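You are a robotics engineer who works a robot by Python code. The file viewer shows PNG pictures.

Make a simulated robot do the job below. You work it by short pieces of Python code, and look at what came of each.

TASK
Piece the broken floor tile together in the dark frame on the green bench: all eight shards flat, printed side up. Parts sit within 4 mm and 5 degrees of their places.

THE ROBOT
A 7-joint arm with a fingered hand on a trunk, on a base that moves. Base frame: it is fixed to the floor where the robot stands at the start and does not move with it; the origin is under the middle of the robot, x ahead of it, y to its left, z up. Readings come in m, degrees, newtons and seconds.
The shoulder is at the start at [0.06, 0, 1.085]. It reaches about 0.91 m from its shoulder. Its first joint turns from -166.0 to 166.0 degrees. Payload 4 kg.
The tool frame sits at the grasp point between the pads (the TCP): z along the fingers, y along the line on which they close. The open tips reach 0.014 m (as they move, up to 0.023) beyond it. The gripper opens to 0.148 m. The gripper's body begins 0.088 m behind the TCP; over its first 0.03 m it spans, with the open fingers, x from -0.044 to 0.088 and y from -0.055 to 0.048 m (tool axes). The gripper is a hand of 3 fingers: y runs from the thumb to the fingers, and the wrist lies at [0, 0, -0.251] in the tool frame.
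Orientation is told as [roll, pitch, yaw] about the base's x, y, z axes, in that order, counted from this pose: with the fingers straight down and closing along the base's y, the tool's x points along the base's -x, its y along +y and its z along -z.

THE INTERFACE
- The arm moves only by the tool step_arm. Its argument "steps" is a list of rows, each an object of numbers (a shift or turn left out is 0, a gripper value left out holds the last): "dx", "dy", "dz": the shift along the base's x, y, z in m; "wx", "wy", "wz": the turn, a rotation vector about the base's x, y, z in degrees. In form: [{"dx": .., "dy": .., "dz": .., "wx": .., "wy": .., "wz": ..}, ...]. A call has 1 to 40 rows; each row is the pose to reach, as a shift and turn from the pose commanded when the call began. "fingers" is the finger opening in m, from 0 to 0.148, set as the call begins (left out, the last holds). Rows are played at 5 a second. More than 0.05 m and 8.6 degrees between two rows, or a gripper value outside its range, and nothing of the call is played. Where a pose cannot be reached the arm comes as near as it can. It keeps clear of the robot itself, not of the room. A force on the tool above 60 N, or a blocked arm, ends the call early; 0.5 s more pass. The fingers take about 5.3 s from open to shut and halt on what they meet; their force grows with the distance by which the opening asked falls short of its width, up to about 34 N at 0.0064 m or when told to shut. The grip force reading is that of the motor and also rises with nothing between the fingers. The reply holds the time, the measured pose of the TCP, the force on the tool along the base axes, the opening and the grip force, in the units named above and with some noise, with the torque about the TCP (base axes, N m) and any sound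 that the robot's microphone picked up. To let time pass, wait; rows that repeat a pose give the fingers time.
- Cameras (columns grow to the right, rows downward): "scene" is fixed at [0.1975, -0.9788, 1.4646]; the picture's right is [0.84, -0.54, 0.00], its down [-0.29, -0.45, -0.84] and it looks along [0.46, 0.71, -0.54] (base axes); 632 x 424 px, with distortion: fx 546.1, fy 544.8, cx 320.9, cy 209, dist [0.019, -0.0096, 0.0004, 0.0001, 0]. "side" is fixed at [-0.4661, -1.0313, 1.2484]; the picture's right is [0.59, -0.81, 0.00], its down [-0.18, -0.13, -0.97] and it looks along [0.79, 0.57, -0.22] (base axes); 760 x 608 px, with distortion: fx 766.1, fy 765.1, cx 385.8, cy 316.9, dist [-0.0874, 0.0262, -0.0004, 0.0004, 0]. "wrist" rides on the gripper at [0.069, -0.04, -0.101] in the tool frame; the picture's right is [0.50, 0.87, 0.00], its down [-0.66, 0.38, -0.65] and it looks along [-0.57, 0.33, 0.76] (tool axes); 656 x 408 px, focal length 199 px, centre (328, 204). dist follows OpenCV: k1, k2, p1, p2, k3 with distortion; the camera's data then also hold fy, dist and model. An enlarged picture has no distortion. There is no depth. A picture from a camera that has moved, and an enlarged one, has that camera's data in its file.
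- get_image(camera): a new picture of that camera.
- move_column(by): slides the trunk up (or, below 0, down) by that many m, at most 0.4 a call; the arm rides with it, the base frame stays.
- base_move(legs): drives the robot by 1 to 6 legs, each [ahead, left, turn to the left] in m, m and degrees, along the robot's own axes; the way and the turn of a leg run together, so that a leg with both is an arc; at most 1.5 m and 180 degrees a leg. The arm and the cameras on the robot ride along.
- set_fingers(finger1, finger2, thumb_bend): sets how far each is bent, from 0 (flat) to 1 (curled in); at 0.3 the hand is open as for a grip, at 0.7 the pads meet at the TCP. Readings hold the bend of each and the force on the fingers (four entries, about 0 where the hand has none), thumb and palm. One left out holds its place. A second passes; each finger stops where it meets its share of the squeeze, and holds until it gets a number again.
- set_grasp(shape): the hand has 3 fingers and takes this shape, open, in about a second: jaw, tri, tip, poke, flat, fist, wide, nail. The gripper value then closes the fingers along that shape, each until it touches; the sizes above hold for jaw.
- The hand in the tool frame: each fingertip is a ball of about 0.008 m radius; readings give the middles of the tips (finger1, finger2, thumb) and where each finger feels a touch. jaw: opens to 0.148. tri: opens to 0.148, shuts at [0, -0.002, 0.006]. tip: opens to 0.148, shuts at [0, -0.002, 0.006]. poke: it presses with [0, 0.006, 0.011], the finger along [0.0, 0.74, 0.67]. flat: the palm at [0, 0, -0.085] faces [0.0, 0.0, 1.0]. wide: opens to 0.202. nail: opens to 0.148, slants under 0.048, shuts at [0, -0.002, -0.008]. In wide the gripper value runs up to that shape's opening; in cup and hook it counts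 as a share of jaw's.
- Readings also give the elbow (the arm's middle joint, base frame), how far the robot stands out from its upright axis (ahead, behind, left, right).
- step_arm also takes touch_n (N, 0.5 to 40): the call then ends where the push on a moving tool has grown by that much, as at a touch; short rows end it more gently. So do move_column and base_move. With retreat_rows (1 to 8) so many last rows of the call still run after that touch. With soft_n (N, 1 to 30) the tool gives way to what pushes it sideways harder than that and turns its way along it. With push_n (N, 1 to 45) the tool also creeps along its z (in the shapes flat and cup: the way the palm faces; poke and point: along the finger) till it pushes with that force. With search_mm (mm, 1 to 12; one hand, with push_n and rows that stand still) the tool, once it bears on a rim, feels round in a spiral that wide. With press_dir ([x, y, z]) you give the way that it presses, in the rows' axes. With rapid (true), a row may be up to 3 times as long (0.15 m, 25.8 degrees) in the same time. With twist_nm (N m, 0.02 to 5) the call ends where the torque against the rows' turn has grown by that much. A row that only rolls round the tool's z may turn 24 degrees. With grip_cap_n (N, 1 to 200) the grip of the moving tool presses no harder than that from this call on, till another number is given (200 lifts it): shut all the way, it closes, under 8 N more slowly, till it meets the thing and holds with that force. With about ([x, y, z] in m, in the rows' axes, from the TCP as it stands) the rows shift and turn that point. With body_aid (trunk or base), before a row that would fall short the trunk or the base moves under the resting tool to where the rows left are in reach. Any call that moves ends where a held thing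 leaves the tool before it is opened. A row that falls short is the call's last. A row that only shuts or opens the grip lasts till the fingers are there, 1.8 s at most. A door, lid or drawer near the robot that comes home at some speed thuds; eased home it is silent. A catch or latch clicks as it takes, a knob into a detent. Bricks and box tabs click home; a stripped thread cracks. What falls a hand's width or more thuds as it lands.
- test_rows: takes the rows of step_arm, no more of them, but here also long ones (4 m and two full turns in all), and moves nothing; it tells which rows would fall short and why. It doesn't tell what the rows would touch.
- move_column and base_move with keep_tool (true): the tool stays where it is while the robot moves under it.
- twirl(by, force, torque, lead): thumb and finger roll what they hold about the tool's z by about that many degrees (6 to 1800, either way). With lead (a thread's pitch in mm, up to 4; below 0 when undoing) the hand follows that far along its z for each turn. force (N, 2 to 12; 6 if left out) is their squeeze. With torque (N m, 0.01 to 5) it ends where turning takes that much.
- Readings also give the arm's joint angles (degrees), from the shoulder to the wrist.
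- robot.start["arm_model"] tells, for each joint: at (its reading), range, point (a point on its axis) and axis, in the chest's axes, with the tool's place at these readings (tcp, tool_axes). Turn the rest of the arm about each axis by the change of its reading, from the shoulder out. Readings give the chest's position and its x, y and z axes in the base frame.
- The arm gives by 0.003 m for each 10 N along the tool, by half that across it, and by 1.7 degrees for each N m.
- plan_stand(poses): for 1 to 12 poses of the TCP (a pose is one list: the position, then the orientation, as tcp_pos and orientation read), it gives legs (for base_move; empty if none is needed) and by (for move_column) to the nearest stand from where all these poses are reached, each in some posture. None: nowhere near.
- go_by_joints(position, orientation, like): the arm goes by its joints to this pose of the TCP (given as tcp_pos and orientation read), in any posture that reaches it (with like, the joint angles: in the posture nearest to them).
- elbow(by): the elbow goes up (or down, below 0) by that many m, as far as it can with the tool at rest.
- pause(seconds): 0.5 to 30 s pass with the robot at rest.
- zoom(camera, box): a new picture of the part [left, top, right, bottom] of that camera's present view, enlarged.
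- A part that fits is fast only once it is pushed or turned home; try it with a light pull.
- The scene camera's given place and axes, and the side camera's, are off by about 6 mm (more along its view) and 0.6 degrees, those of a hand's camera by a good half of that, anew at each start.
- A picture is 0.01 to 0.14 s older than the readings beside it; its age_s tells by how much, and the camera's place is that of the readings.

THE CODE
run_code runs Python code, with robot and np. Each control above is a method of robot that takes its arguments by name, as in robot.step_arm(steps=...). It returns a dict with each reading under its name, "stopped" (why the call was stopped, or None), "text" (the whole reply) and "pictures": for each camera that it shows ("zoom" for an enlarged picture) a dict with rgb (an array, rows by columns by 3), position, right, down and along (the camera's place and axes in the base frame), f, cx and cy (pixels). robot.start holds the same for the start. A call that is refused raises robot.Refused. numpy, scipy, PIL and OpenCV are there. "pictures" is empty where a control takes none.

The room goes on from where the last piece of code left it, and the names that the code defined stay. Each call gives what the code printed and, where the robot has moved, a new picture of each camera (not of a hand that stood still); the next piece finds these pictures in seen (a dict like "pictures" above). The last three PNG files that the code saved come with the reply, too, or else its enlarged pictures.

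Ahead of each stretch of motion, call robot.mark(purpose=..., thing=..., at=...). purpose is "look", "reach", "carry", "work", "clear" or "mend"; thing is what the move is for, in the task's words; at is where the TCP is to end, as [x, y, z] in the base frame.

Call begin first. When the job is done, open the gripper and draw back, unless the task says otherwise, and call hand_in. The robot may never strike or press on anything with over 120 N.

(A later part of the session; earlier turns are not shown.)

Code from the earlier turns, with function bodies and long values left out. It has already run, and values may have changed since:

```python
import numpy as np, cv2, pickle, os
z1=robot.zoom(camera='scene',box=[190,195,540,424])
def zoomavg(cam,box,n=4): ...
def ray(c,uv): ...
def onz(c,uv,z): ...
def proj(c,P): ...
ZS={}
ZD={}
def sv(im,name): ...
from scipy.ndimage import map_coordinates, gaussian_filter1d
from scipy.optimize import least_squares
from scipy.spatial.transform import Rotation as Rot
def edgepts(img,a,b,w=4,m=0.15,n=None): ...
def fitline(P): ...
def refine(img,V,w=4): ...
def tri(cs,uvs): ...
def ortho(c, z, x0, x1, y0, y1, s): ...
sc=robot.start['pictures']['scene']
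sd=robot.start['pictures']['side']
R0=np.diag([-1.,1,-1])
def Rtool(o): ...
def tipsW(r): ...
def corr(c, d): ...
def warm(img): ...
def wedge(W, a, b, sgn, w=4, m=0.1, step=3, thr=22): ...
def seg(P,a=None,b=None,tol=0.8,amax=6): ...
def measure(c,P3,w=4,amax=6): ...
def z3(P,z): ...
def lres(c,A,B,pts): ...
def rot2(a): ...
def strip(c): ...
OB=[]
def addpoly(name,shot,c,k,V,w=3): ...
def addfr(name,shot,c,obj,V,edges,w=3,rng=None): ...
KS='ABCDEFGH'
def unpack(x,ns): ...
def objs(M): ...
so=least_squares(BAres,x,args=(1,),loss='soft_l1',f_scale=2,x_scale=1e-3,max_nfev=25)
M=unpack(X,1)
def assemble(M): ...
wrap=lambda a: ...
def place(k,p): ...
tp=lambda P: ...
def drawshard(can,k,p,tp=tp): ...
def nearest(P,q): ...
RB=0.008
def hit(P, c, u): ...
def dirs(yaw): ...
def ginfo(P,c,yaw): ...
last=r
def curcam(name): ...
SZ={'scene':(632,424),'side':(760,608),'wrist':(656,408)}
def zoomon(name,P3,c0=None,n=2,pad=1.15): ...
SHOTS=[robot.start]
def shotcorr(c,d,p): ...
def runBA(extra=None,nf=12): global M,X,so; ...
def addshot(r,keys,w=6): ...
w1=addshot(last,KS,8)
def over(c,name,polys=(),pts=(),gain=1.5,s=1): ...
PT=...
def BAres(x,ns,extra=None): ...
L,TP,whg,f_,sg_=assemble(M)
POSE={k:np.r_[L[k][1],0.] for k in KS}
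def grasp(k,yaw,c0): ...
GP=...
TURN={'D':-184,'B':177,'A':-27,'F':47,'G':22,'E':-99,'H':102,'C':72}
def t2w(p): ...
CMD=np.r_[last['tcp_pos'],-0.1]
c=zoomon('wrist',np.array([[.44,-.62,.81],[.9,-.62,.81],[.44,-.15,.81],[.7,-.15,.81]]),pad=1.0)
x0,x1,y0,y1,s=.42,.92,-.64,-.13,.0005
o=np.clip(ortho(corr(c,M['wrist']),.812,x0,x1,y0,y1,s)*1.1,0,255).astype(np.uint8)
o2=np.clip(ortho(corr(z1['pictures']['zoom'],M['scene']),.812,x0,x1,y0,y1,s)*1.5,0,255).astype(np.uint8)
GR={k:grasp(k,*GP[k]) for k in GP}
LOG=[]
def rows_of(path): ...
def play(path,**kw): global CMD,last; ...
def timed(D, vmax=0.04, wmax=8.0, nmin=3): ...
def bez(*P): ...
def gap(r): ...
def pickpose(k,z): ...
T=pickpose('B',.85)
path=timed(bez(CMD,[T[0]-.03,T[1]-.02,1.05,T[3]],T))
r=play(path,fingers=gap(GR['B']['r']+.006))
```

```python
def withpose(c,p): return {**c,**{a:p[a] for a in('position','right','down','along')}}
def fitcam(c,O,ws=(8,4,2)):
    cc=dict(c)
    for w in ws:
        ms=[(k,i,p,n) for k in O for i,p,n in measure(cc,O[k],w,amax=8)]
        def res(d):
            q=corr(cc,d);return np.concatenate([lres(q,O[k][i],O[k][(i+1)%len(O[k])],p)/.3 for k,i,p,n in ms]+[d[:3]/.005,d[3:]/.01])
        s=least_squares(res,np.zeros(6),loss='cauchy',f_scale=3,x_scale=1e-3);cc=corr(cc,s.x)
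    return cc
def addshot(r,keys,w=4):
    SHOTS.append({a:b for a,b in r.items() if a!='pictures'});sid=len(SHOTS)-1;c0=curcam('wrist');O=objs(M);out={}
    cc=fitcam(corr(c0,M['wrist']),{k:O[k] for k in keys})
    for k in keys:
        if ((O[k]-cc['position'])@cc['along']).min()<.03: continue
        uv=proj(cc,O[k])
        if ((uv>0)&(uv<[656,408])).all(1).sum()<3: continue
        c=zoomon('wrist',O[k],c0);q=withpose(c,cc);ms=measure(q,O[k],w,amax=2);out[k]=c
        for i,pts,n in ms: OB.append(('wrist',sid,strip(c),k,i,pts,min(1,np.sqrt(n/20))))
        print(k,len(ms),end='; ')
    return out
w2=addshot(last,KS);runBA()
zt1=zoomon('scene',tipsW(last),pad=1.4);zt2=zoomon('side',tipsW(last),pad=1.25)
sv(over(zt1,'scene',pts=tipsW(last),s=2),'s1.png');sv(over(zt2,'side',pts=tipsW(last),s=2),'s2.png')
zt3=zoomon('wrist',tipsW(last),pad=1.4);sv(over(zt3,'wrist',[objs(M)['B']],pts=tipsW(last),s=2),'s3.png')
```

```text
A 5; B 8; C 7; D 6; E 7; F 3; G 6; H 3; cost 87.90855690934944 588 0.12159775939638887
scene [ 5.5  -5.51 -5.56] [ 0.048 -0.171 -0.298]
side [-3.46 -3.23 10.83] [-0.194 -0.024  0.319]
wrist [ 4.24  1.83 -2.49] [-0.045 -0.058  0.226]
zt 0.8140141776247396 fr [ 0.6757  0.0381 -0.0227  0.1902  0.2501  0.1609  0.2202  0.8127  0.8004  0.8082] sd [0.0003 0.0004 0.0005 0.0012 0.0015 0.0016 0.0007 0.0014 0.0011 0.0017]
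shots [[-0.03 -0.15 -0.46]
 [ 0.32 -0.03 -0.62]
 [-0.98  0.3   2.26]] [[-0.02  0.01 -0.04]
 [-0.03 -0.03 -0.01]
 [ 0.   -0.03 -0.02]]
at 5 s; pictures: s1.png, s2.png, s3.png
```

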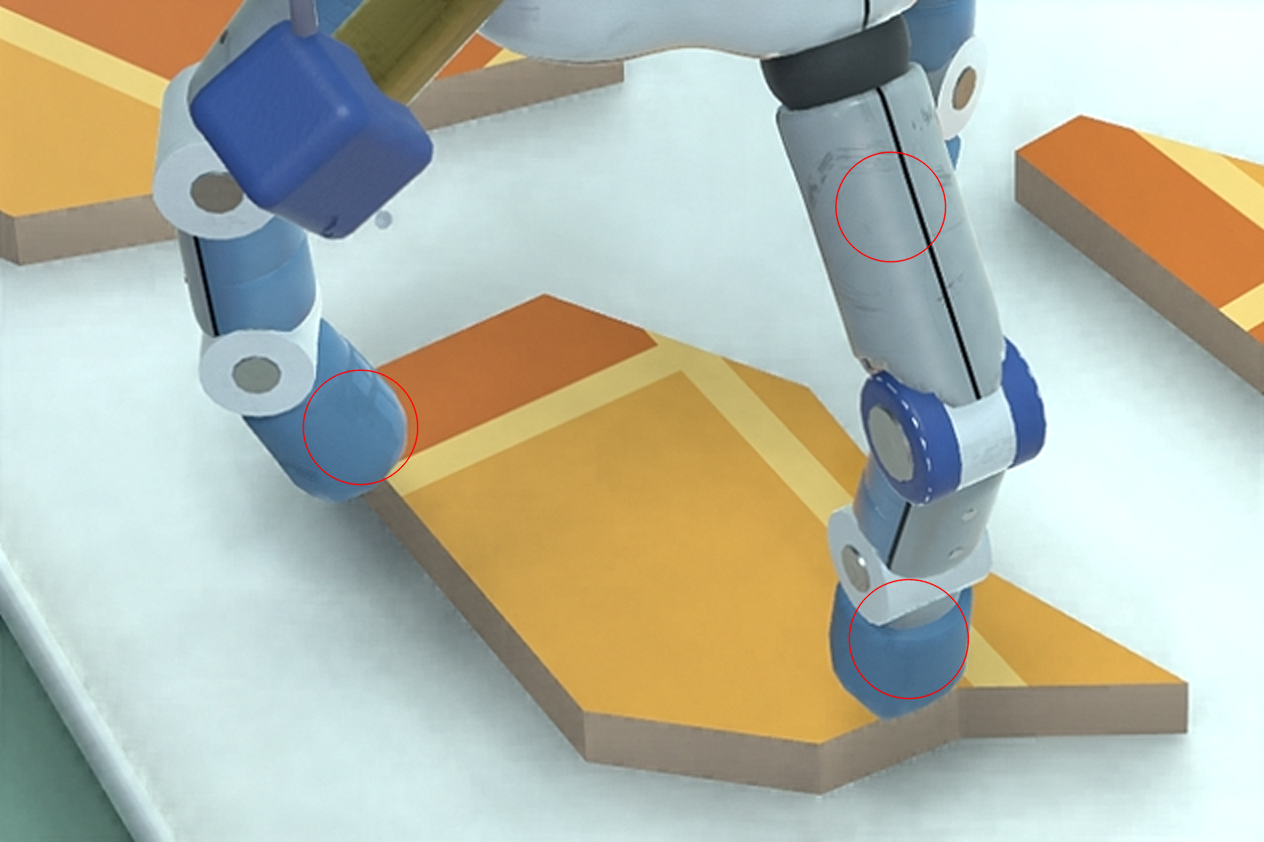

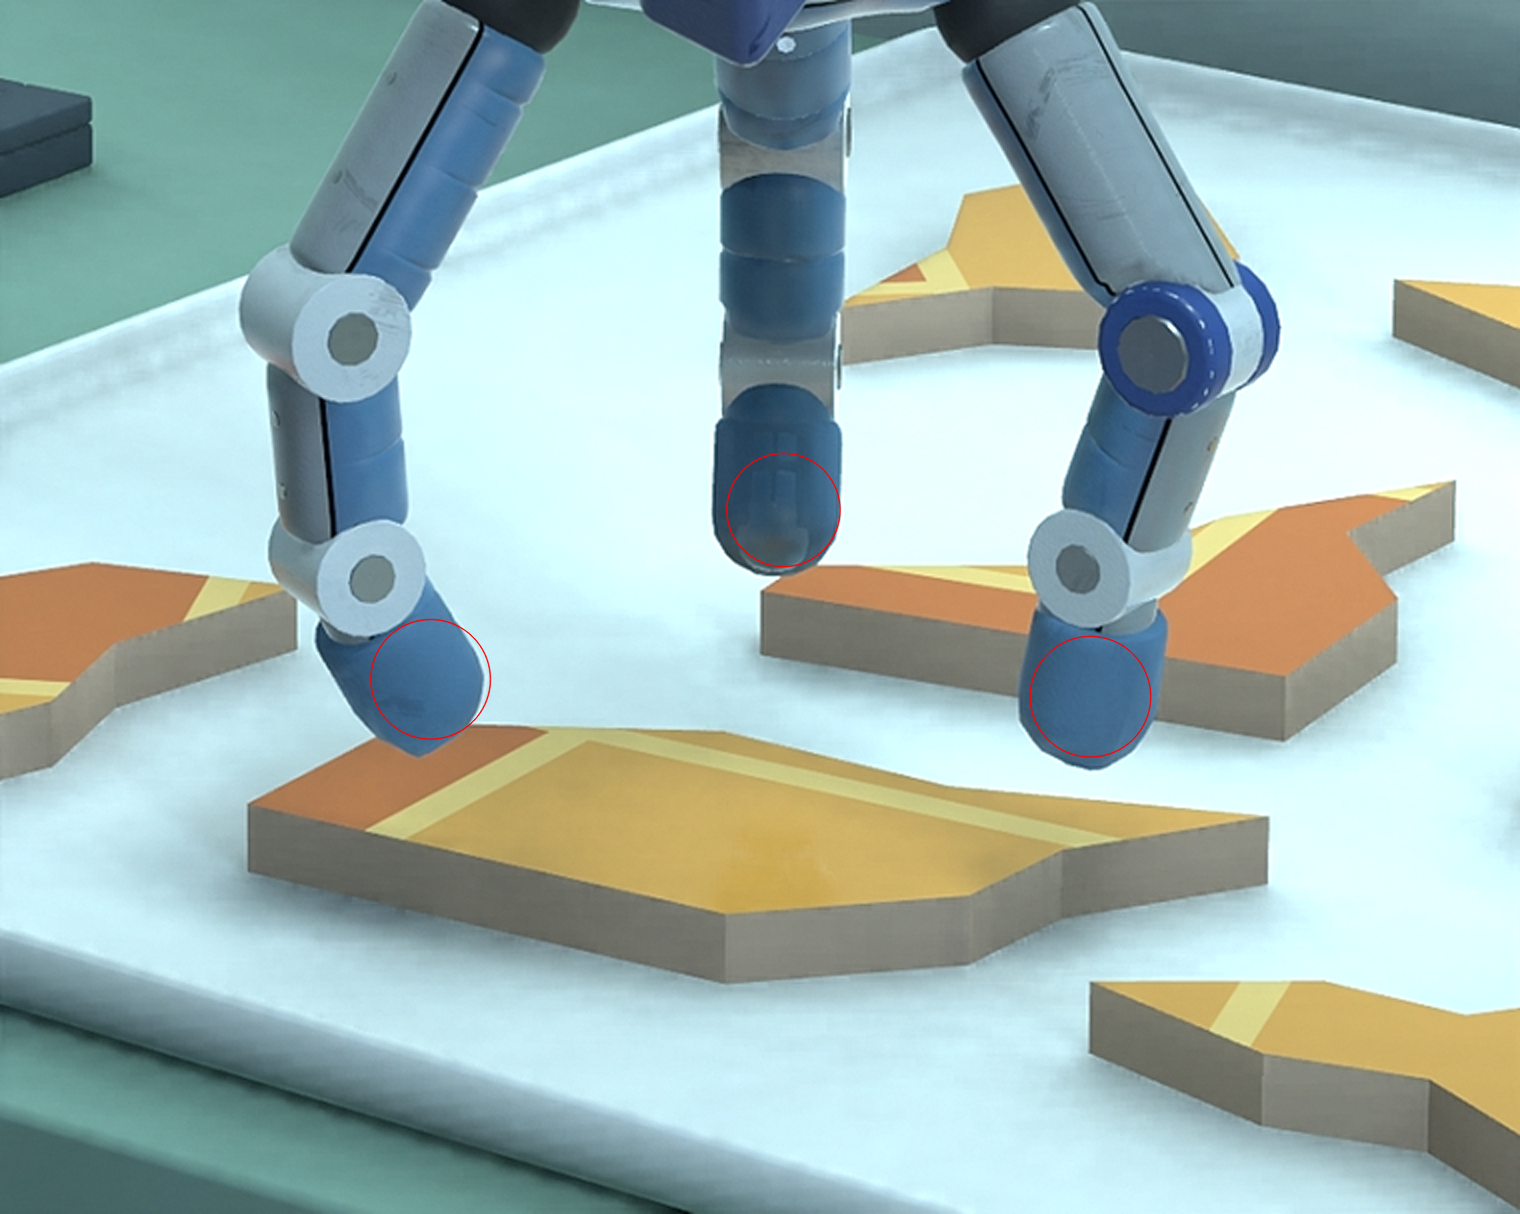

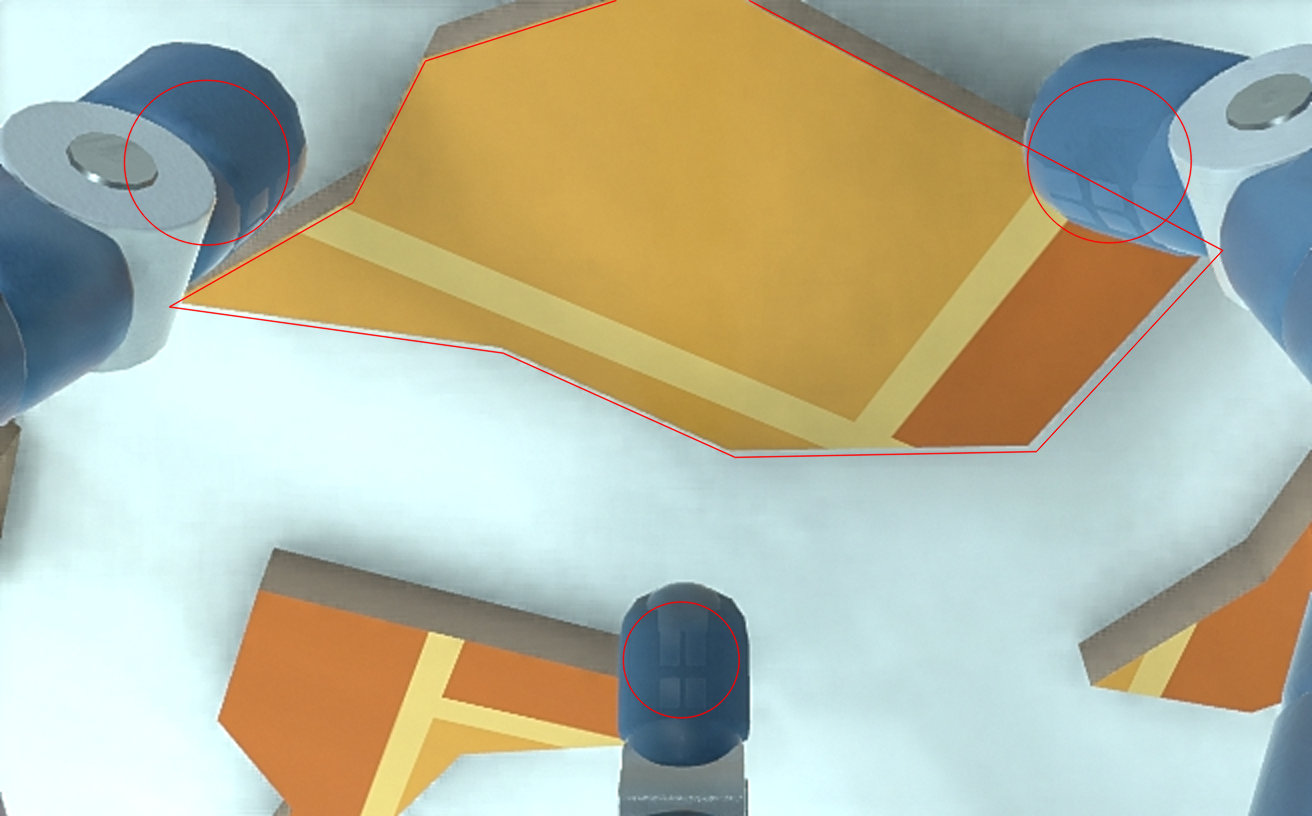

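```python
h2=lambda v:(np.array(v,float)+.5)/2-.5
PT+=[('scene',strip(zt1),tipsW(last)[[0,2]],h2([(345,430),(897,643)]),2.,2),('side',strip(zt2),tipsW(last),h2([(417,680),(777,510),(1090,698)]),1.5,2),
     ('wrist',strip(zt3),tipsW(last),h2([(207,142),(684,652),(1120,138)])[[2,1,0]],2.5,2)]
SP=.0006
def BAres(x,ns,extra=None):
    M=unpack(x,ns);O=objs(M);r=[];cache={}
    def cam(name,shot,c):
        key=(name,shot)
        if key not in cache:
            q=corr(c,M[name])
            if shot is not None: q=shotcorr(q,M['shot'][shot],SHOTS[shot]['tcp_pos'])
            cache[key]={a:q[a] for a in('position','right','down','along')}
        return {**c,**cache[key]}
    for name,shot,c,k,i,pts,w in OB:
        P=O[k];r.append(lres(cam(name,shot,c),P[i],P[(i+1)%len(P)],pts)*w/.25)
    for name,c,P,uv,s,sid in PT:
        if name!='wrist':
            d=M['shot'][sid];p=np.array(SHOTS[sid]['tcp_pos']);P=p+d[:3]+Rot.from_rotvec(d[3:]).apply(P-p)
        r.append((proj(corr(c,M[name]),P)-uv).ravel()/s)
    for n,(sp,sr) in {'scene':([.006,.006,.012],.4),'side':([.006,.006,.012],.4),'wrist':([.003,.003,.005],.25)}.items():
        r.append(M[n][:3]/sp);r.append(M[n][3:]/np.radians(sr))
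    S=np.tile(np.r_[[SP]*3,[np.radians(.1)]*3],(ns,1));r.append((M['shot']/S).ravel())
    if extra: r.append(extra(M))
    return np.concatenate(r)
runBA();print(so.fun[2*len(OB):].round(1))
for s,c in zip(SHOTS,[robot.start['pictures']['wrist'],w1['B'],w2['B']]):
    R=Rtool(s['orientation']);print(R.T@(c['position']-s['tcp_pos']),R.T@c['along'],R.T@c['right'])
print(strip(curcam('wrist')),strip(seen['wrist']),strip(last['pictures']['wrist']) if last['pictures'] else None)
```

```text
cost 80.7750345683377 604 0.0948987341343693
scene [ 6.16 -5.93 -5.95] [ 0.067 -0.104 -0.248]
side [-4.37 -3.44 10.17] [-0.192  0.049  0.343]
wrist [ 4.31  3.24 -1.78] [-0.039 -0.122  0.298]
zt 0.8133751290463304 fr [ 0.6789  0.0397 -0.0243  0.1907  0.2509  0.1614  0.2209  0.812   0.7997  0.8075] sd [0.0002 0.0003 0.0004 0.001  0.0013 0.0013 0.0007 0.001  0.001  0.0016]
shots [[ 0.03  0.18 -0.46]
 [ 0.22 -0.31 -0.67]
 [-0.31  0.09  1.5 ]] [[ 0.01  0.03 -0.01]
 [-0.01 -0.02  0.01]
 [ 0.   -0.04 -0.01]]
[-2.   0.7 -1.1  0.7 -0.6  1.7 -2.5  1.5 -0.8  0.7 -0.5  0.4 -0.6  1.8 -0.6  0.7  0.4  1.4  0.7  1.7  0.3  2.2  0.2 -1.3 -0.6 -1.8  2.2 -3.3 -0.3 -3.1 -2.2
 -3.7 -1.7  1.2 -0.5 -0.4 -0.7  0.9  1.  -1.  -0.5  0.2 -0.3 -0.6 -0.7 -0.6  0.8 -0.5  0.1  0.9  1.4  1.1 -0.4 -0.2 -0.5  1.2  0.   0.3 -0.8  0.1  0.3 -0.1
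  0.4 -0.5 -1.1 -0.1 -0.2  0.1 -0.5  0.2  2.5  0.  -0.4 -0.1]
[ 0.0694 -0.0415 -0.1014] [-0.5667  0.3265  0.7564] [ 0.4982  0.8671 -0.0011]
[ 0.0696 -0.0402 -0.1007] [-0.5664  0.3297  0.7553] [ 0.5008  0.8655 -0.0022]
[ 0.07   -0.0411 -0.0991] [-0.5659  0.3291  0.7559] [ 0.5006  0.8657 -0.0021]
{'position': array([ 0.4545, -0.4283,  0.9485]), 'right': array([-0.4961,  0.8683,  0.0006]), 'down': array([0.657 , 0.3749, 0.654 ]), 'along': array([ 0.5676,  0.3248, -0.7565]), 'f': 198.7, 'cx': 328.0, 'cy': 204.0, 'age_s': 0.04} {'position': array([ 0.4545, -0.4283,  0.9485]), 'right': array([-0.4961,  0.8683,  0.0006]), 'down': array([0.657 , 0.3749, 0.654 ]), 'along': array([ 0.5676,  0.3248, -0.7565]), 'f': 198.7, 'cx': 328.0, 'cy': 204.0, 'age_s': 0.04} None
at 5 s; pictures: none, as the robot has not moved
```

```python
MP=np.array([.0693,-.04,-.101]);_al=np.array([-.8660*.6545,.5*.6545,.7561]);_al/=np.linalg.norm(_al);_ri=np.array([.5,.8660254,0]);MR=np.stack([_ri,np.cross(_al,_ri),_al],1)
def wristcam(p,R): 
    A=R@MR;return dict(position=np.array(p)+R@MP,right=A[:,0],down=A[:,1],along=A[:,2])
def avgpose(r,c):
    R1=Rtool(r['orientation']);R2=np.stack([c['right'],c['down'],c['along']],1)@MR.T
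    R=Rot.from_matrix([R1,R2]).mean().as_matrix();return (np.array(r['tcp_pos'])+c['position']-R@MP)/2,R
for sid,c in enumerate([robot.start['pictures']['wrist'],w1['B'],w2['B']]):
    s=SHOTS[sid]={a:b for a,b in SHOTS[sid].items() if a!='pictures'};p,R=avgpose(s,c);s['p'],s['R']=p,R;wc=wristcam(p,R)
    OB=[(o[:2]+({**o[2],**wc},)+o[3:]) if o[1]==sid else o for o in OB]
    R1=Rtool(s['orientation']);PT=[(t[0],{**t[1],**wc} if t[0]=='wrist' else t[1],(t[2]-s['tcp_pos'])@R1@R.T+p,*t[3:]) if t[5]==sid else t for t in PT]
def addshot(r,keys,w=4):
    c0=curcam('wrist');s={a:b for a,b in r.items() if a!='pictures'};s['p'],s['R']=avgpose(r,c0);s['cmd']=CMD.copy();wc=wristcam(s['p'],s['R']);c0={**c0,**wc}
    SHOTS.append(s);sid=len(SHOTS)-1;O=objs(M);out={}
    cc=fitcam(corr(c0,M['wrist']),{k:O[k] for k in keys})
    for k in keys:
        if ((O[k]-cc['position'])@cc['along']).min()<.03: continue
        uv=proj(cc,O[k])
        if ((uv>0)&(uv<[656,408])).all(1).sum()<3: continue
        c={**zoomon('wrist',O[k],c0),**wc};q=withpose(c,cc);ms=measure(q,O[k],w,amax=2);out[k]=c
        for i,pts,n in ms: OB.append(('wrist',sid,strip(c),k,i,pts,min(1,np.sqrt(n/20))))
        print(k,len(ms),end='; ')
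    return out
SP=.0005;runBA();print(so.fun[2*len(OB):].round(1))
def refresh():
    global L,TP,whg,GR
    L,TP,whg,f_,_=assemble(M)
    for k in ONTRAY: POSE[k]=np.r_[L[k][1],0.]
    GR={k:grasp(k,*GP[k]) for k in GP};print(whg,f_.std())
ONTRAY=list(KS);refresh()
def truepose(sid):
    s=SHOTS[sid];d=M['shot'][sid];R=Rot.from_rotvec(d[3:]).as_matrix()@s['R'];return s['p']+d[:3],Rot.from_matrix(R@R0).as_euler('xyz',degrees=True)
print(truepose(1),truepose(2),CMD,pickpose('B',.82))
```

```text
cost 54.13033419426076 604 0.09024611976114205
scene [ 6.08 -5.55 -6.68] [ 0.063 -0.107 -0.264]
side [-4.26 -2.93  8.98] [-0.191  0.041  0.335]
wrist [ 3.91  1.87 -1.99] [-0.064 -0.075  0.317]
zt 0.812828929139287 fr [ 0.6787  0.0398 -0.024   0.1909  0.251   0.1615  0.221   0.8115  0.7991  0.8069] sd [0.0002 0.0002 0.0003 0.001  0.0012 0.0013 0.0005 0.0009 0.0009 0.0015]
shots [[ 0.11  0.03 -0.17]
 [ 0.42  0.05 -0.53]
 [-0.23  0.3   0.85]] [[-0.03  0.02 -0.08]
 [ 0.03 -0.05  0.05]
 [ 0.   -0.02  0.01]]
[-0.6 -0.6  0.3 -0.3  0.4  0.5 -1.7  1.  -0.4  0.1 -0.1 -0.6 -0.5  0.9 -0.2 -0.4  0.1 -0.1 -0.1  0.3 -0.6  1.2  0.5  0.2 -0.5 -0.2  2.6 -0.9 -0.2 -0.6 -2.1
 -1.  -2.4  0.1 -0.5 -1.7 -0.1 -0.2  1.  -0.9 -0.6  0.2 -0.3 -0.7 -0.7 -0.5  0.7 -0.5  0.1  0.8  1.3  0.6 -0.4 -0.3 -0.3  1.3  0.2  0.1 -0.3 -0.3  0.2 -0.8
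  0.8  0.1 -1.1  0.3 -0.5  0.5 -0.5  0.6  1.7  0.  -0.2  0.1]
[0.1585 0.2182 0.0007] 0.04107800887381639
(array([ 0.2859, -0.5262,  1.0914]), array([ 0.0071, -0.0428, -0.2266])) (array([ 0.5241, -0.3879,  0.8492]), array([-0.0392,  0.0012, -0.2663])) [ 0.5235 -0.3882  0.85    0.    ] [ 0.5254 -0.3879  0.82    0.    ]
at 5 s; pictures: none, as the robot has not moved
```

```python
CMD=CMD+[.0005,.0002,-.0007,-.2]
def brief(r): print({a:r.get(a) for a in('stopped','t','tcp_pos','orientation','contact_force','finger_gap','gripper_force','finger forces','fingertips')},CMD,[l for l in r['text'].split('\n') if 'touch' in l or 'sound' in l or 'hear' in l])
T=pickpose('B',M['zt']+.0052)
path=[np.r_[T[:2],z,T[3]] for z in (.845,.840,.835,.830,.826,.823,.8215,.8205,.8197,.819,.8185,T[2])]
r=play(path,touch_n=2);print(r['text'],CMD)
zt2=zoomon('side',tipsW(last),pad=1.25);sv(over(zt2,'side',pts=tipsW(last),s=2),'s2.png')
```

```text
t: 8.4
tcp_pos: [0.5239, -0.3874, 0.8201]
orientation: [-0.1, 0.0, -0.3]
contact_force: [-1.0, 0.0, 1.0]
wrist_torque: [0.02, 0.04, 0.02]
finger_gap: 0.0852
gripper_force: 0.1
shape: jaw
bend: [0.47, 0.47, 0.47]
finger forces: [0.6, 0.1, 0.0, 0.0, 0.1, 0.0]
fingertips: [[0.0433, 0.025, 0.0064], [-0.0435, 0.0253, 0.0057], [-0.0002, -0.0514, 0.0059]]
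touch: [[0.0443, 0.0247, 0.0154], -, -]
joint angles: [-1.5, 35.1, -26.7, 123.8, 33.4, 28.1, -141.1]
elbow: [0.3986, -0.2629, 1.3425]
joints allow a turn about the tool's z of: [340.0, -120.0]
trunk travel left (down, up): [-0.52, 0.07]
robot x, y, heading: [0.1147, -0.2499, 0.1]
stands out: [0.482, 0.336, 0.318, 0.314]
chest position: [0.1172, -0.2494, 1.085]
chest axes: [[1.0, -0.0033, -0.0001], [0.0033, 1.0, 0.0], [0.0001, 0.0, 1.0]]
stopped in row 12: the force on the tool changed by as much as was asked; the commanded pose now lies on the row's line, as far along as the tool got [ 0.524  -0.388   0.8493 -0.2   ]
at 8 s; pictures: scene, wrist, side, s2.png
```

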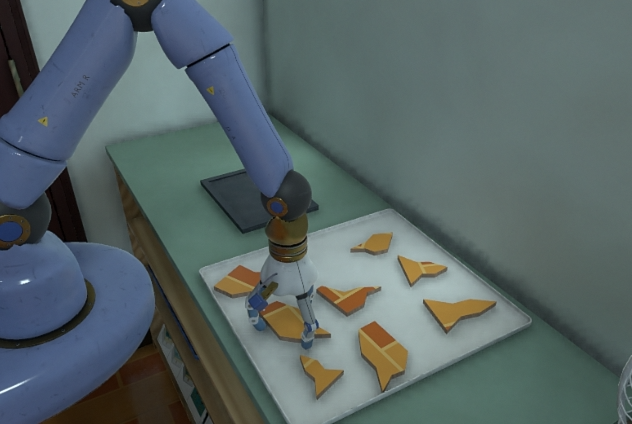

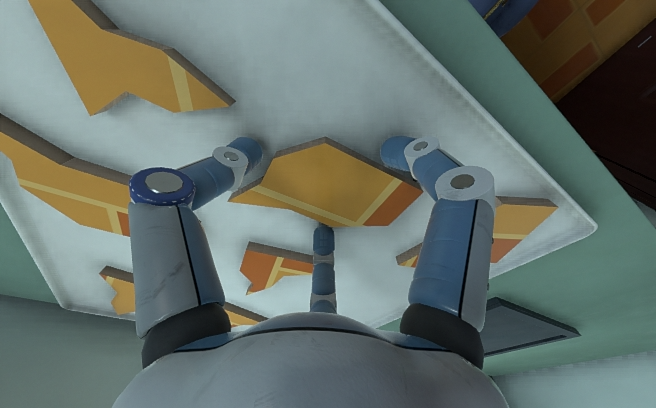

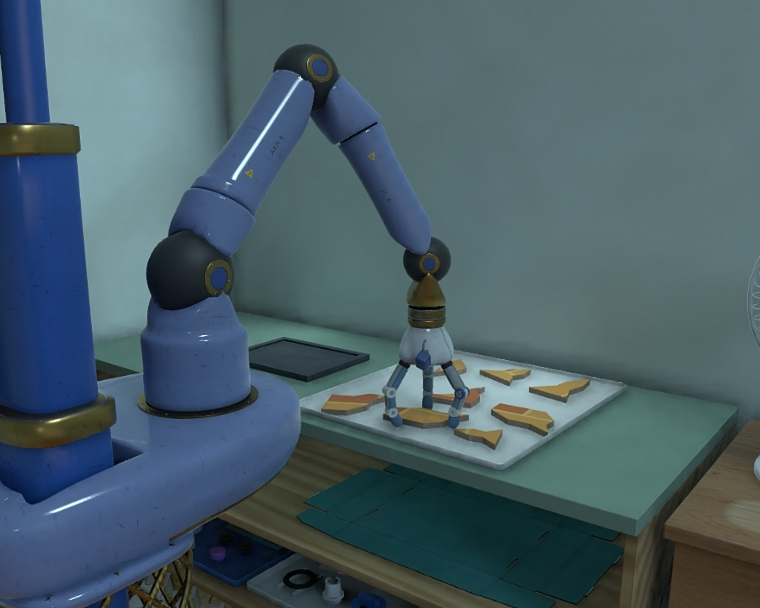

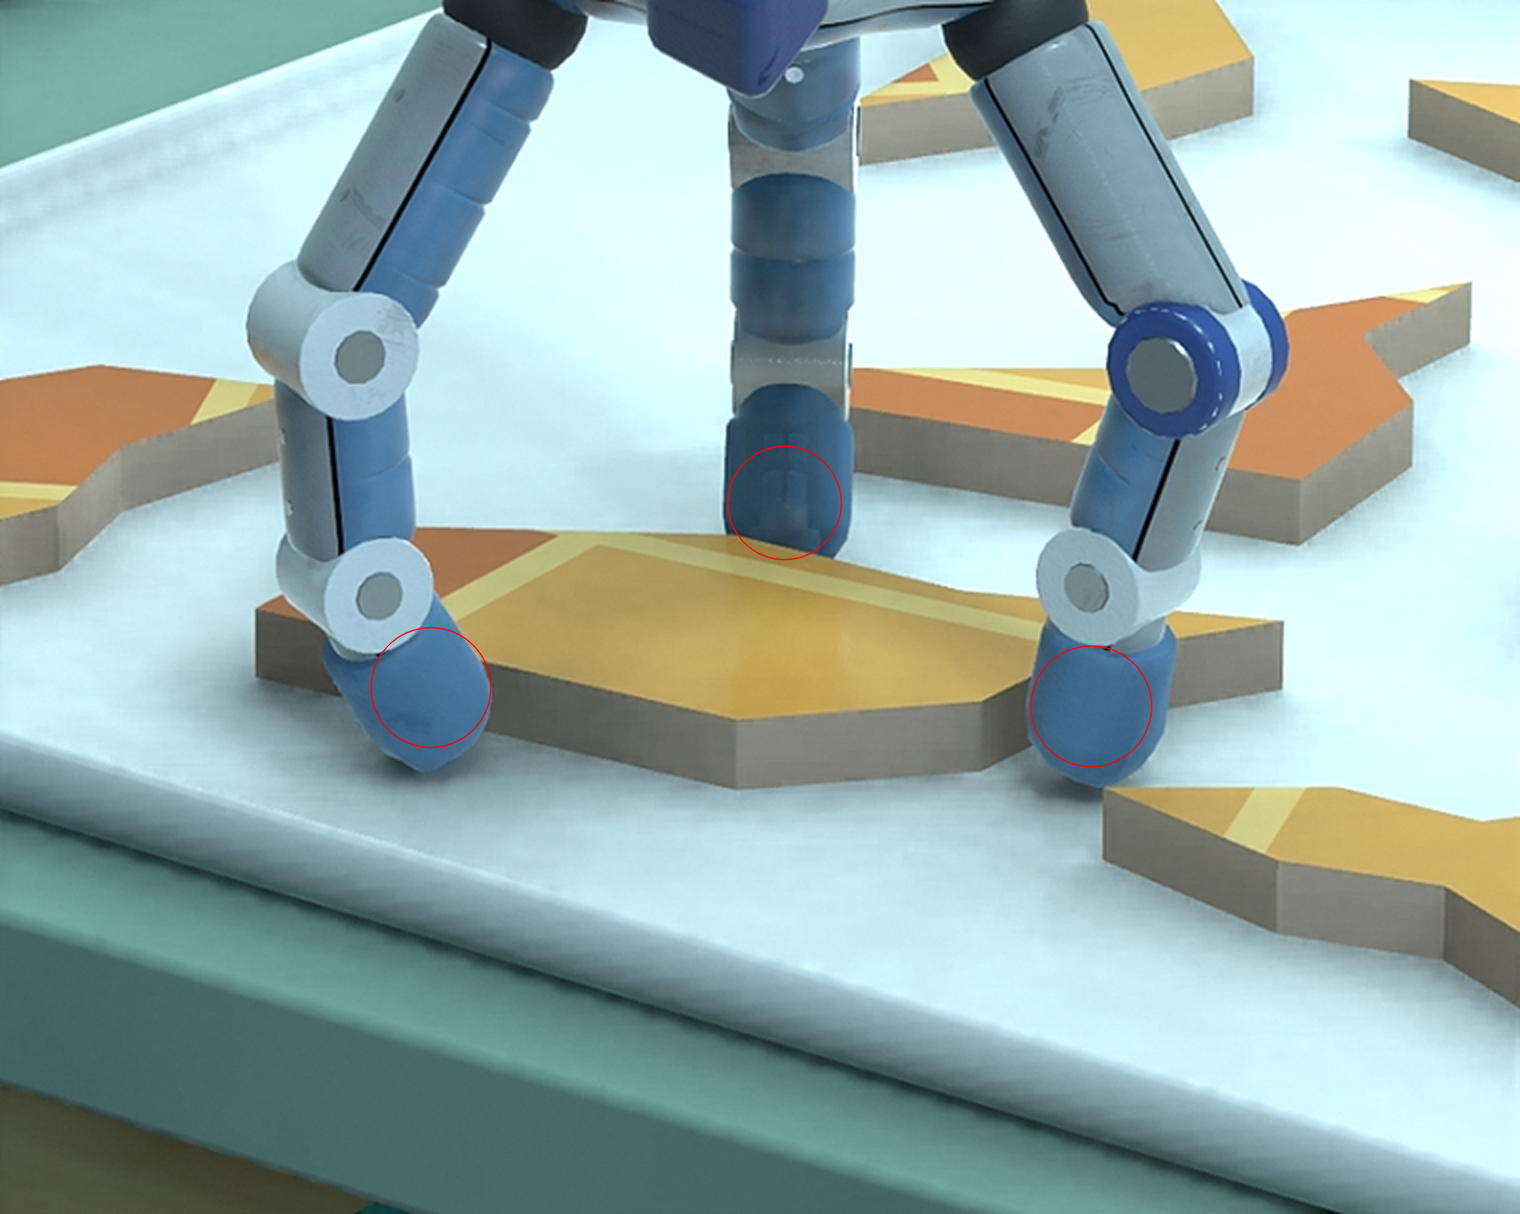

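```python
w3=addshot(last,KS);runBA();refresh();print(truepose(3),pickpose('B',.82))
# thickness from the side camera
for k,es in (('B',[3,5,6]),('E',[6]),('H',[6]),('C',[4,5,6])):
    c=corr(ZD[k],M['side']);P=M['P'][k]
    for i in es:
        E=P[[i,(i+1)%len(P)]];a,b=proj(c,z3(E,M['zt']-.01));s=seg(edgepts(c['rgb'],a,b,4))[0]
        t=least_squares(lambda t:lres(c,*z3(E,M['zt']-t[0]),s),[.01],x_scale=1e-3).x;print(k,i,t*1000,end=' ')
c=zoomon('side',tipsW(last)[:1],n=3);u=proj(corr(c,M['side']),tipsW(last)[:1])[0].astype(int)
a=cv2.resize(c['rgb'][u[1]-90:u[1]+70,u[0]-100:u[0]+100]*1.5,None,fx=4,fy=4,interpolation=cv2.INTER_CUBIC)
c=zoomon('scene',tipsW(last)[:1],n=3);u=proj(corr(c,M['scene']),tipsW(last)[:1])[0].astype(int)
b=cv2.resize(c['rgb'][u[1]-90:u[1]+70,u[0]-100:u[0]+100]*1.5,None,fx=4,fy=4,interpolation=cv2.INTER_CUBIC);sv(np.hstack([a,b]),'s1.png')
```

```text
A 4; B 8; C 6; D 5; E 7; F 0; G 3; H 5; cost 67.3640152736341 686 0.09570133994775627
scene [ 6.1  -5.55 -6.7 ] [ 0.063 -0.108 -0.262]
side [-4.23 -2.95  8.97] [-0.191  0.04   0.336]
wrist [ 4.16  1.79 -1.89] [-0.087 -0.086  0.311]
zt 0.8128446898589263 fr [ 0.6787  0.0398 -0.024   0.1909  0.251   0.1615  0.221   0.8115  0.7991  0.807 ] sd [0.0002 0.0002 0.0003 0.0009 0.0011 0.0012 0.0004 0.0008 0.0008 0.0014]
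shots [[ 0.13 -0.13 -0.24]
 [ 0.44 -0.11 -0.54]
 [-0.17  0.08  0.96]
 [-0.3   0.91 -0.11]] [[-0.03  0.03 -0.08]
 [ 0.03 -0.04  0.04]
 [ 0.    0.    0.02]
 [ 0.01 -0.07  0.  ]]
[0.1585 0.2182 0.0007] 0.04185121940026221
(array([ 0.5244, -0.3877,  0.8194]), array([-0.0213, -0.0154, -0.2656])) [ 0.5254 -0.3879  0.82    0.    ]
B 3 [10.0249] B 5 [10.0479] B 6 [10.0142] E 6 [9.9837] H 6 [10.0768] C 4 [9.9406] C 5 [10.0057] C 6 [9.993]
at 8 s; pictures: s1.png
```

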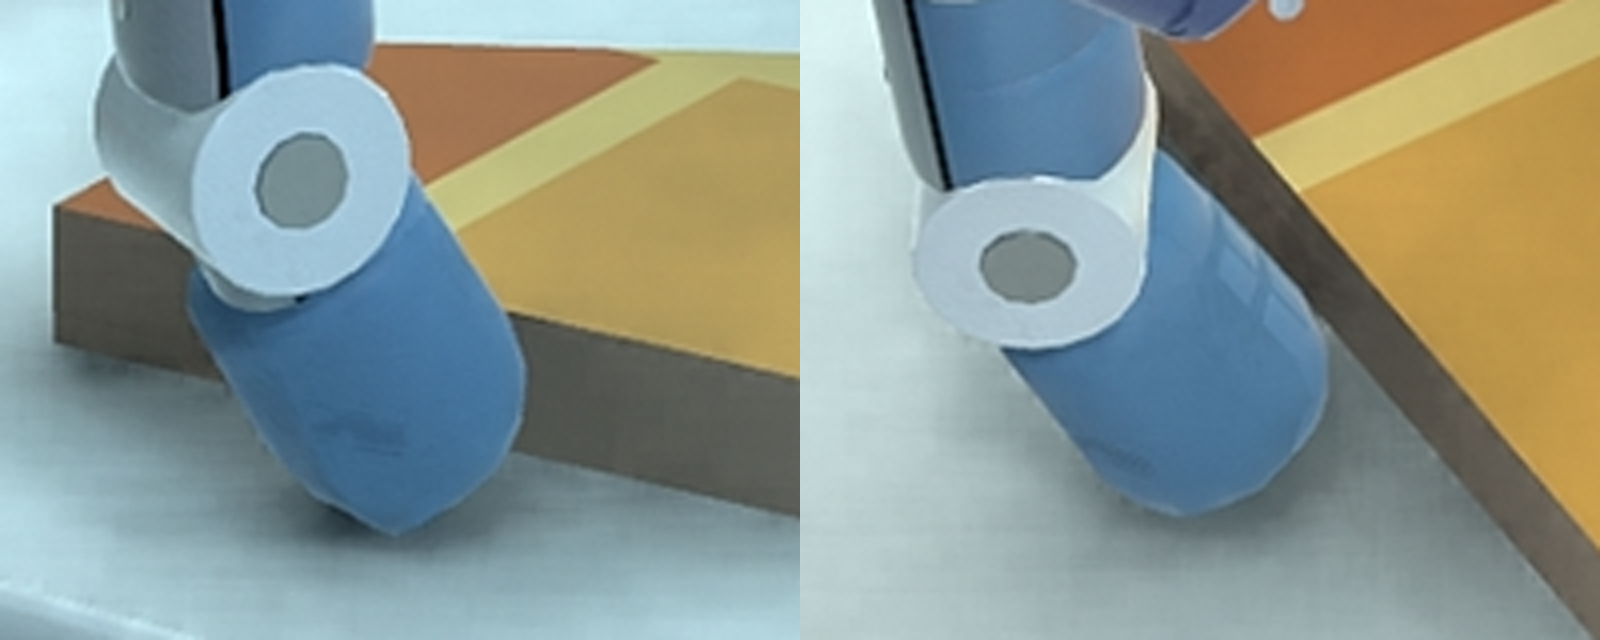

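```python
CMD=np.r_[.5249,-.3878,.8191,-.2]
T=np.r_[.5254,-.3879,.8201,0]
r=play([T]*6,fingers=0.0,grip_cap_n=7);print(r['text'],CMD)
zt2=zoomon('side',tipsW(last),pad=1.25);sv(over(zt2,'side',[objs(M)['B']],s=2),'s2.png')
```

```text
t: 9.7
tcp_pos: [0.5277, -0.388, 0.8208]
orientation: [0.0, 0.0, 0.3]
contact_force: [0.2, 0.1, -0.6]
mean force: [0.23, -0.02, 0.09]
wrist_torque: [0.01, 0.02, -0.06]
finger_gap: 0.0676
gripper_force: 7.3
shape: jaw
bend: [0.52, 0.52, 0.52]
finger forces: [5.3, 5.2, 0.1, 0.0, 4.8, 0.1]
fingertips: [[0.0362, 0.0198, 0.0062], [-0.0354, 0.0205, 0.0055], [0.0003, -0.0416, 0.0049]]
touch: [[0.0311, 0.0199, 0.0052], [-0.0307, 0.0196, 0.0064], [0.0002, -0.0351, 0.0057]]
joint angles: [-1.7, 35.1, -26.8, 123.6, 33.1, 28.4, -141.1]
elbow: [0.3945, -0.2609, 1.343]
joints allow a turn about the tool's z of: [340.0, -120.0]
trunk travel left (down, up): [-0.52, 0.07]
robot x, y, heading: [0.1147, -0.2499, 0.1]
stands out: [0.481, 0.336, 0.318, 0.314]
chest position: [0.1172, -0.2495, 1.085]
chest axes: [[1.0, -0.0033, -0.0001], [0.0033, 1.0, 0.0], [0.0001, 0.0, 1.0]] [ 0.5254 -0.3879  0.8201  0.    ]
at 10 s; pictures: scene, wrist, side, s2.png
```

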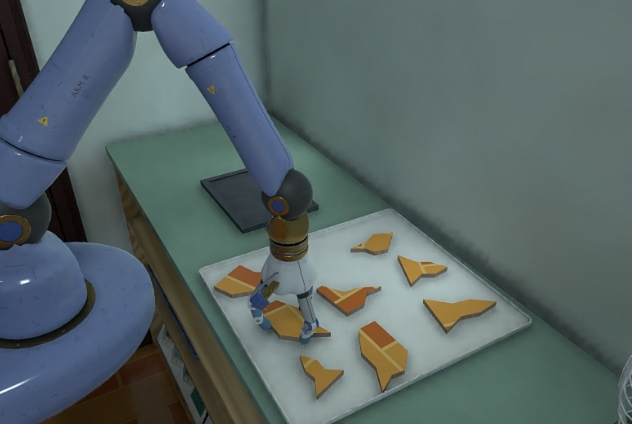

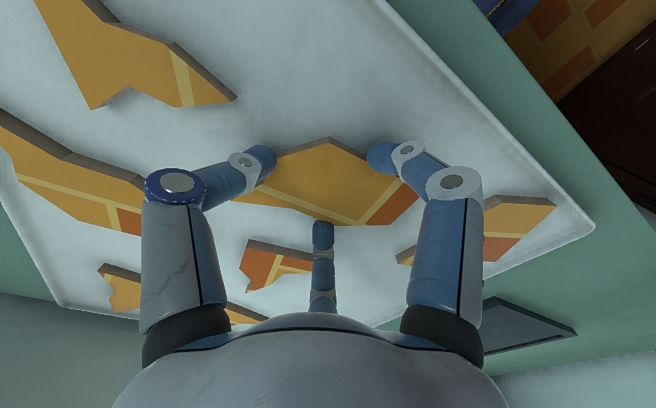

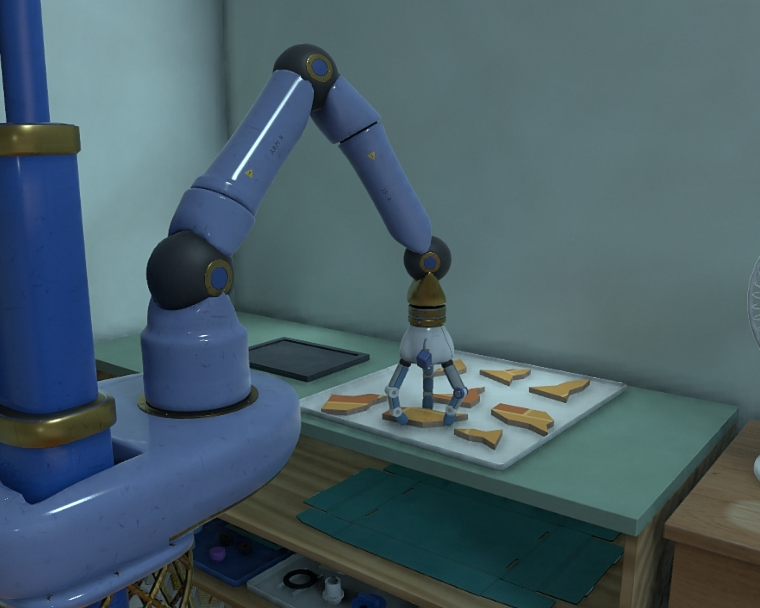

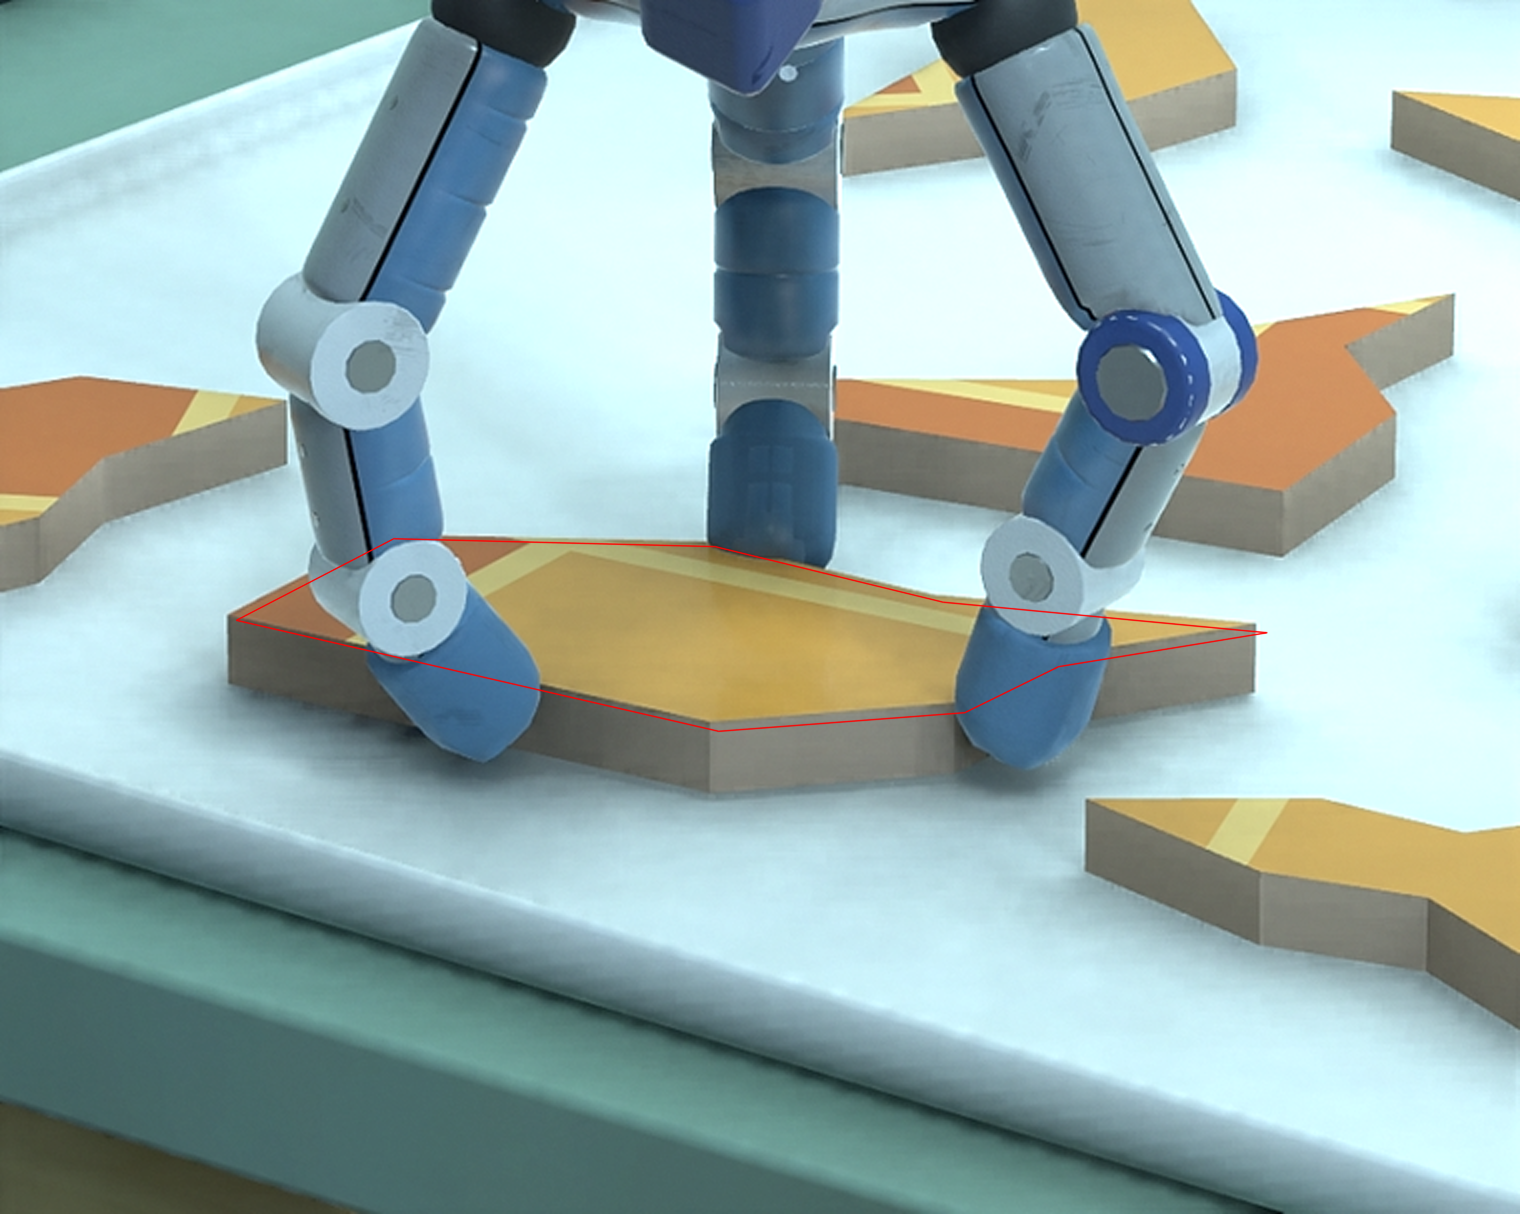

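```python
ZT={k:M['zt'] for k in KS};PLACED=[]
def poly6(k,q):
    # q: x, y, z of the top's centroid, tilt about x and y, turn about z
    R=Rot.from_rotvec([q[3],q[4],0]).as_matrix()@Rot.from_rotvec([0,0,q[5]]).as_matrix();return z3(L[k][0],0)@R.T+q[:3]
def q6(k): return np.r_[POSE[k][:2],ZT[k],0,0,POSE[k][2]]
def frame_meas(c,w=3):
    O=objs(M);out=[];fr=M['fr'];img=c['rgb'].astype(np.float32);H,W=img.shape[:2]
    for i in range(4):
        a,b=O['fo'][i],O['fo'][(i+1)%4];e=(b-a)[:2];n=np.array([-e[1],e[0]]);n/=np.linalg.norm(n);d=(c['position']-a)[:2]@n
        for ob in (['fb'] if d>.01 else ['fo'] if d<-.01 else [])+(['fi'] if d<-.05 else []):
            A,B=O[ob][i],O[ob][(i+1)%4];Q=A+(B-A)*np.linspace(0,1,60)[:,None];uv=proj(c,Q)
            ok=((uv>8)&(uv<[W-8,H-8])).all(1)&((Q-c['position'])@c['along']>.03)
            if ok.sum()<8:continue
            a2,b2=uv[ok][0],uv[ok][-1];P=edgepts(img,a2,b2,w,.03,n=50)
            if len(P)<5: continue
            t=(b2-a2)/np.linalg.norm(b2-a2);nn=np.array([-t[1],t[0]]);g=lambda P:map_coordinates(img[...,1],[P[:,1],P[:,0]],order=1,mode='nearest')
            g1,g2=g(P+2.5*nn),g(P-2.5*nn);P=P[(abs(g1-g2)>(25 if ob!='fi' else 10))&(np.minimum(g1,g2)<70)]
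            r=seg(P,a2,b2,tol=.6,amax=2)
            if r is not None and r[1]>=10: out.append((ob,i,r[0],r[1]))
    return out
def observe(r,free,q0=None,show=True,tilt=True):
    # fits the true tool pose and the poses of the shards in free
    c0=curcam('wrist');p,R=avgpose(r,c0);wc=corr(wristcam(p,R),M['wrist']);O=objs(M)
    Q={k:(q0[k] if q0 and k in q0 else q6(k)).copy() for k in free};stat=[k for k in ONTRAY+PLACED if k not in free]
    for k in stat:O[k]=poly6(k,q6(k))
    ims=[];c0={**c0,**wristcam(p,R)}
    def vis(P):
        if ((P-wc['position'])@wc['along']).min()<.03: return False
        uv=proj({**c0,**wc},P);return ((uv>0)&(uv<[656,408])).all(1).sum()>=3
    for k in free:
        P=poly6(k,Q[k])
        for n in('scene','side'): ims.append((n,corr(zoomon(n,P,{'scene':sc,'side':sd}[n]),M[n]),[k]))
        if vis(P): ims.append(('wrist',zoomon('wrist',P,c0),[k]))
    for k in stat:
        if vis(O[k]): ims.append(('wrist',zoomon('wrist',O[k],c0),[k]))
    near=np.linalg.norm(p[:2]-M['fr'][:2])<.25
    if near:
        F=O['fo'];F=np.concatenate([F[i]+(F[(i+1)%4]-F[i])*np.linspace(0,1,9)[:,None] for i in range(4)]);F=F[(F-wc['position'])@wc['along']>.03]
        ims.append(('wrist',zoomon('wrist',F,c0,pad=1.03),['frame']))
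    x=np.r_[np.zeros(6),np.concatenate([Q[k] for k in free]) if free else []]
    def setup(x):
        for j,k in enumerate(free):O[k]=poly6(k,x[6+6*j:12+6*j])
        return shotcorr(wc,x[:6],p)
    x00=x.copy()
    for it,w in enumerate((14,7,4,3)):
        wq=setup(x);ms=[]
        for n,c,ks in ims:
            cc=withpose(c,wq) if n=='wrist' else c
            for k in ks:
                if k=='frame': ms+=[(n,strip(c),o,i,pts,.5) for o,i,pts,m in frame_meas(cc,min(w,4))]
                else: ms+=[(n,strip(c),k,i,pts,min(1,np.sqrt(m/20))) for i,pts,m in measure(cc,O[k],w,amax=(8,5,2,1.5)[it])]
        def res(x):
            wq=setup(x);rr=[lres({**c,**wq} if n=='wrist' else c,O[k][i],O[k][(i+1)%len(O[k])],pts)*wt/.3 for n,c,k,i,pts,wt in ms]
            return np.concatenate(rr+[x[:3]/.0007,x[3:6]/np.radians(.12),(x[6:]-x00[6:])/np.tile([.01,.01,.004,.04,.04,.1],len(free))])
        s=least_squares(res,x,loss='cauchy',f_scale=(10,5,2,2)[it],x_scale=1e-3,max_nfev=25);x=s.x
    wq=setup(x);sg=np.sqrt(np.diag(np.linalg.inv(s.jac.T@s.jac+1e-3*np.eye(len(x)))))
    Rt=Rot.from_rotvec(x[3:6]).as_matrix()@R;e=Rot.from_matrix(Rt@R0).as_euler('xyz',degrees=True);e[2]=CMD[3]+wrap(e[2]-CMD[3])
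    out=dict(p=p+x[:3],R=Rt,e=e,q={k:x[6+6*j:12+6*j] for j,k in enumerate(free)},cmd=CMD.copy(),ims=ims,wq=wq)
    print('tool',out['p'],e.round(2),'-CMD mm',((out['p']-CMD[:3])*1000).round(2),'-read',(x[:3]*1000).round(2),'sd',(sg[:3]*1000).round(2),'edges',{n:sum(m[0]==n for m in ms) for n in SZ},'res px',(np.percentile(abs(s.fun[:2*len(ms)]),[50,90,100])*.3).round(2))
    for j,k in enumerate(free):
        q=out['q'][k];print(' ',k,q[:3],np.degrees(q[3:]).round(2),'sd',(sg[6+6*j:9+6*j]*1000).round(2),'in tool mm',(Rt.T@(q[:3]-out['p'])*1000).round(2),'turn to tool',round(wrap(np.degrees(q[5])-e[2]),2))
    if show and free:
        k=free[0];T=[over(withpose(c,wq) if n=='wrist' else c,None,[O[k]]) for n,c,ks in ims if ks==[k]];T[1]=T[1][100:521]
        T+=[np.zeros((421,760,3),np.uint8)]*(4-len(T));T=[cv2.copyMakeBorder(t,0,421-t.shape[0],0,760-t.shape[1],0) for t in T];sv(np.vstack([np.hstack(T[:2]),np.hstack(T[2:])]),'obs.png')
    return out
import time;t0=time.time()
ob=observe(last,['B']);print(time.time()-t0,q6('B'))
```

```text
tool [ 0.526  -0.3875  0.8207] [-0.02  0.    0.25] -CMD mm [0.62 0.4  0.6 ] -read [-1.01  0.76  0.26] sd [0.02 0.03 0.02] edges {'scene': 6, 'side': 7, 'wrist': 40} res px [0.05 0.16 0.99]
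  B [ 0.5272 -0.3746  0.8132] [-0.39  0.25  0.16] sd [0.04 0.05 0.04] in tool mm [-1.23 12.91  7.49] turn to tool -0.08
10.46823787689209 [ 0.5265 -0.3766  0.8128  0.      0.      0.    ]
at 10 s; pictures: obs.png
```

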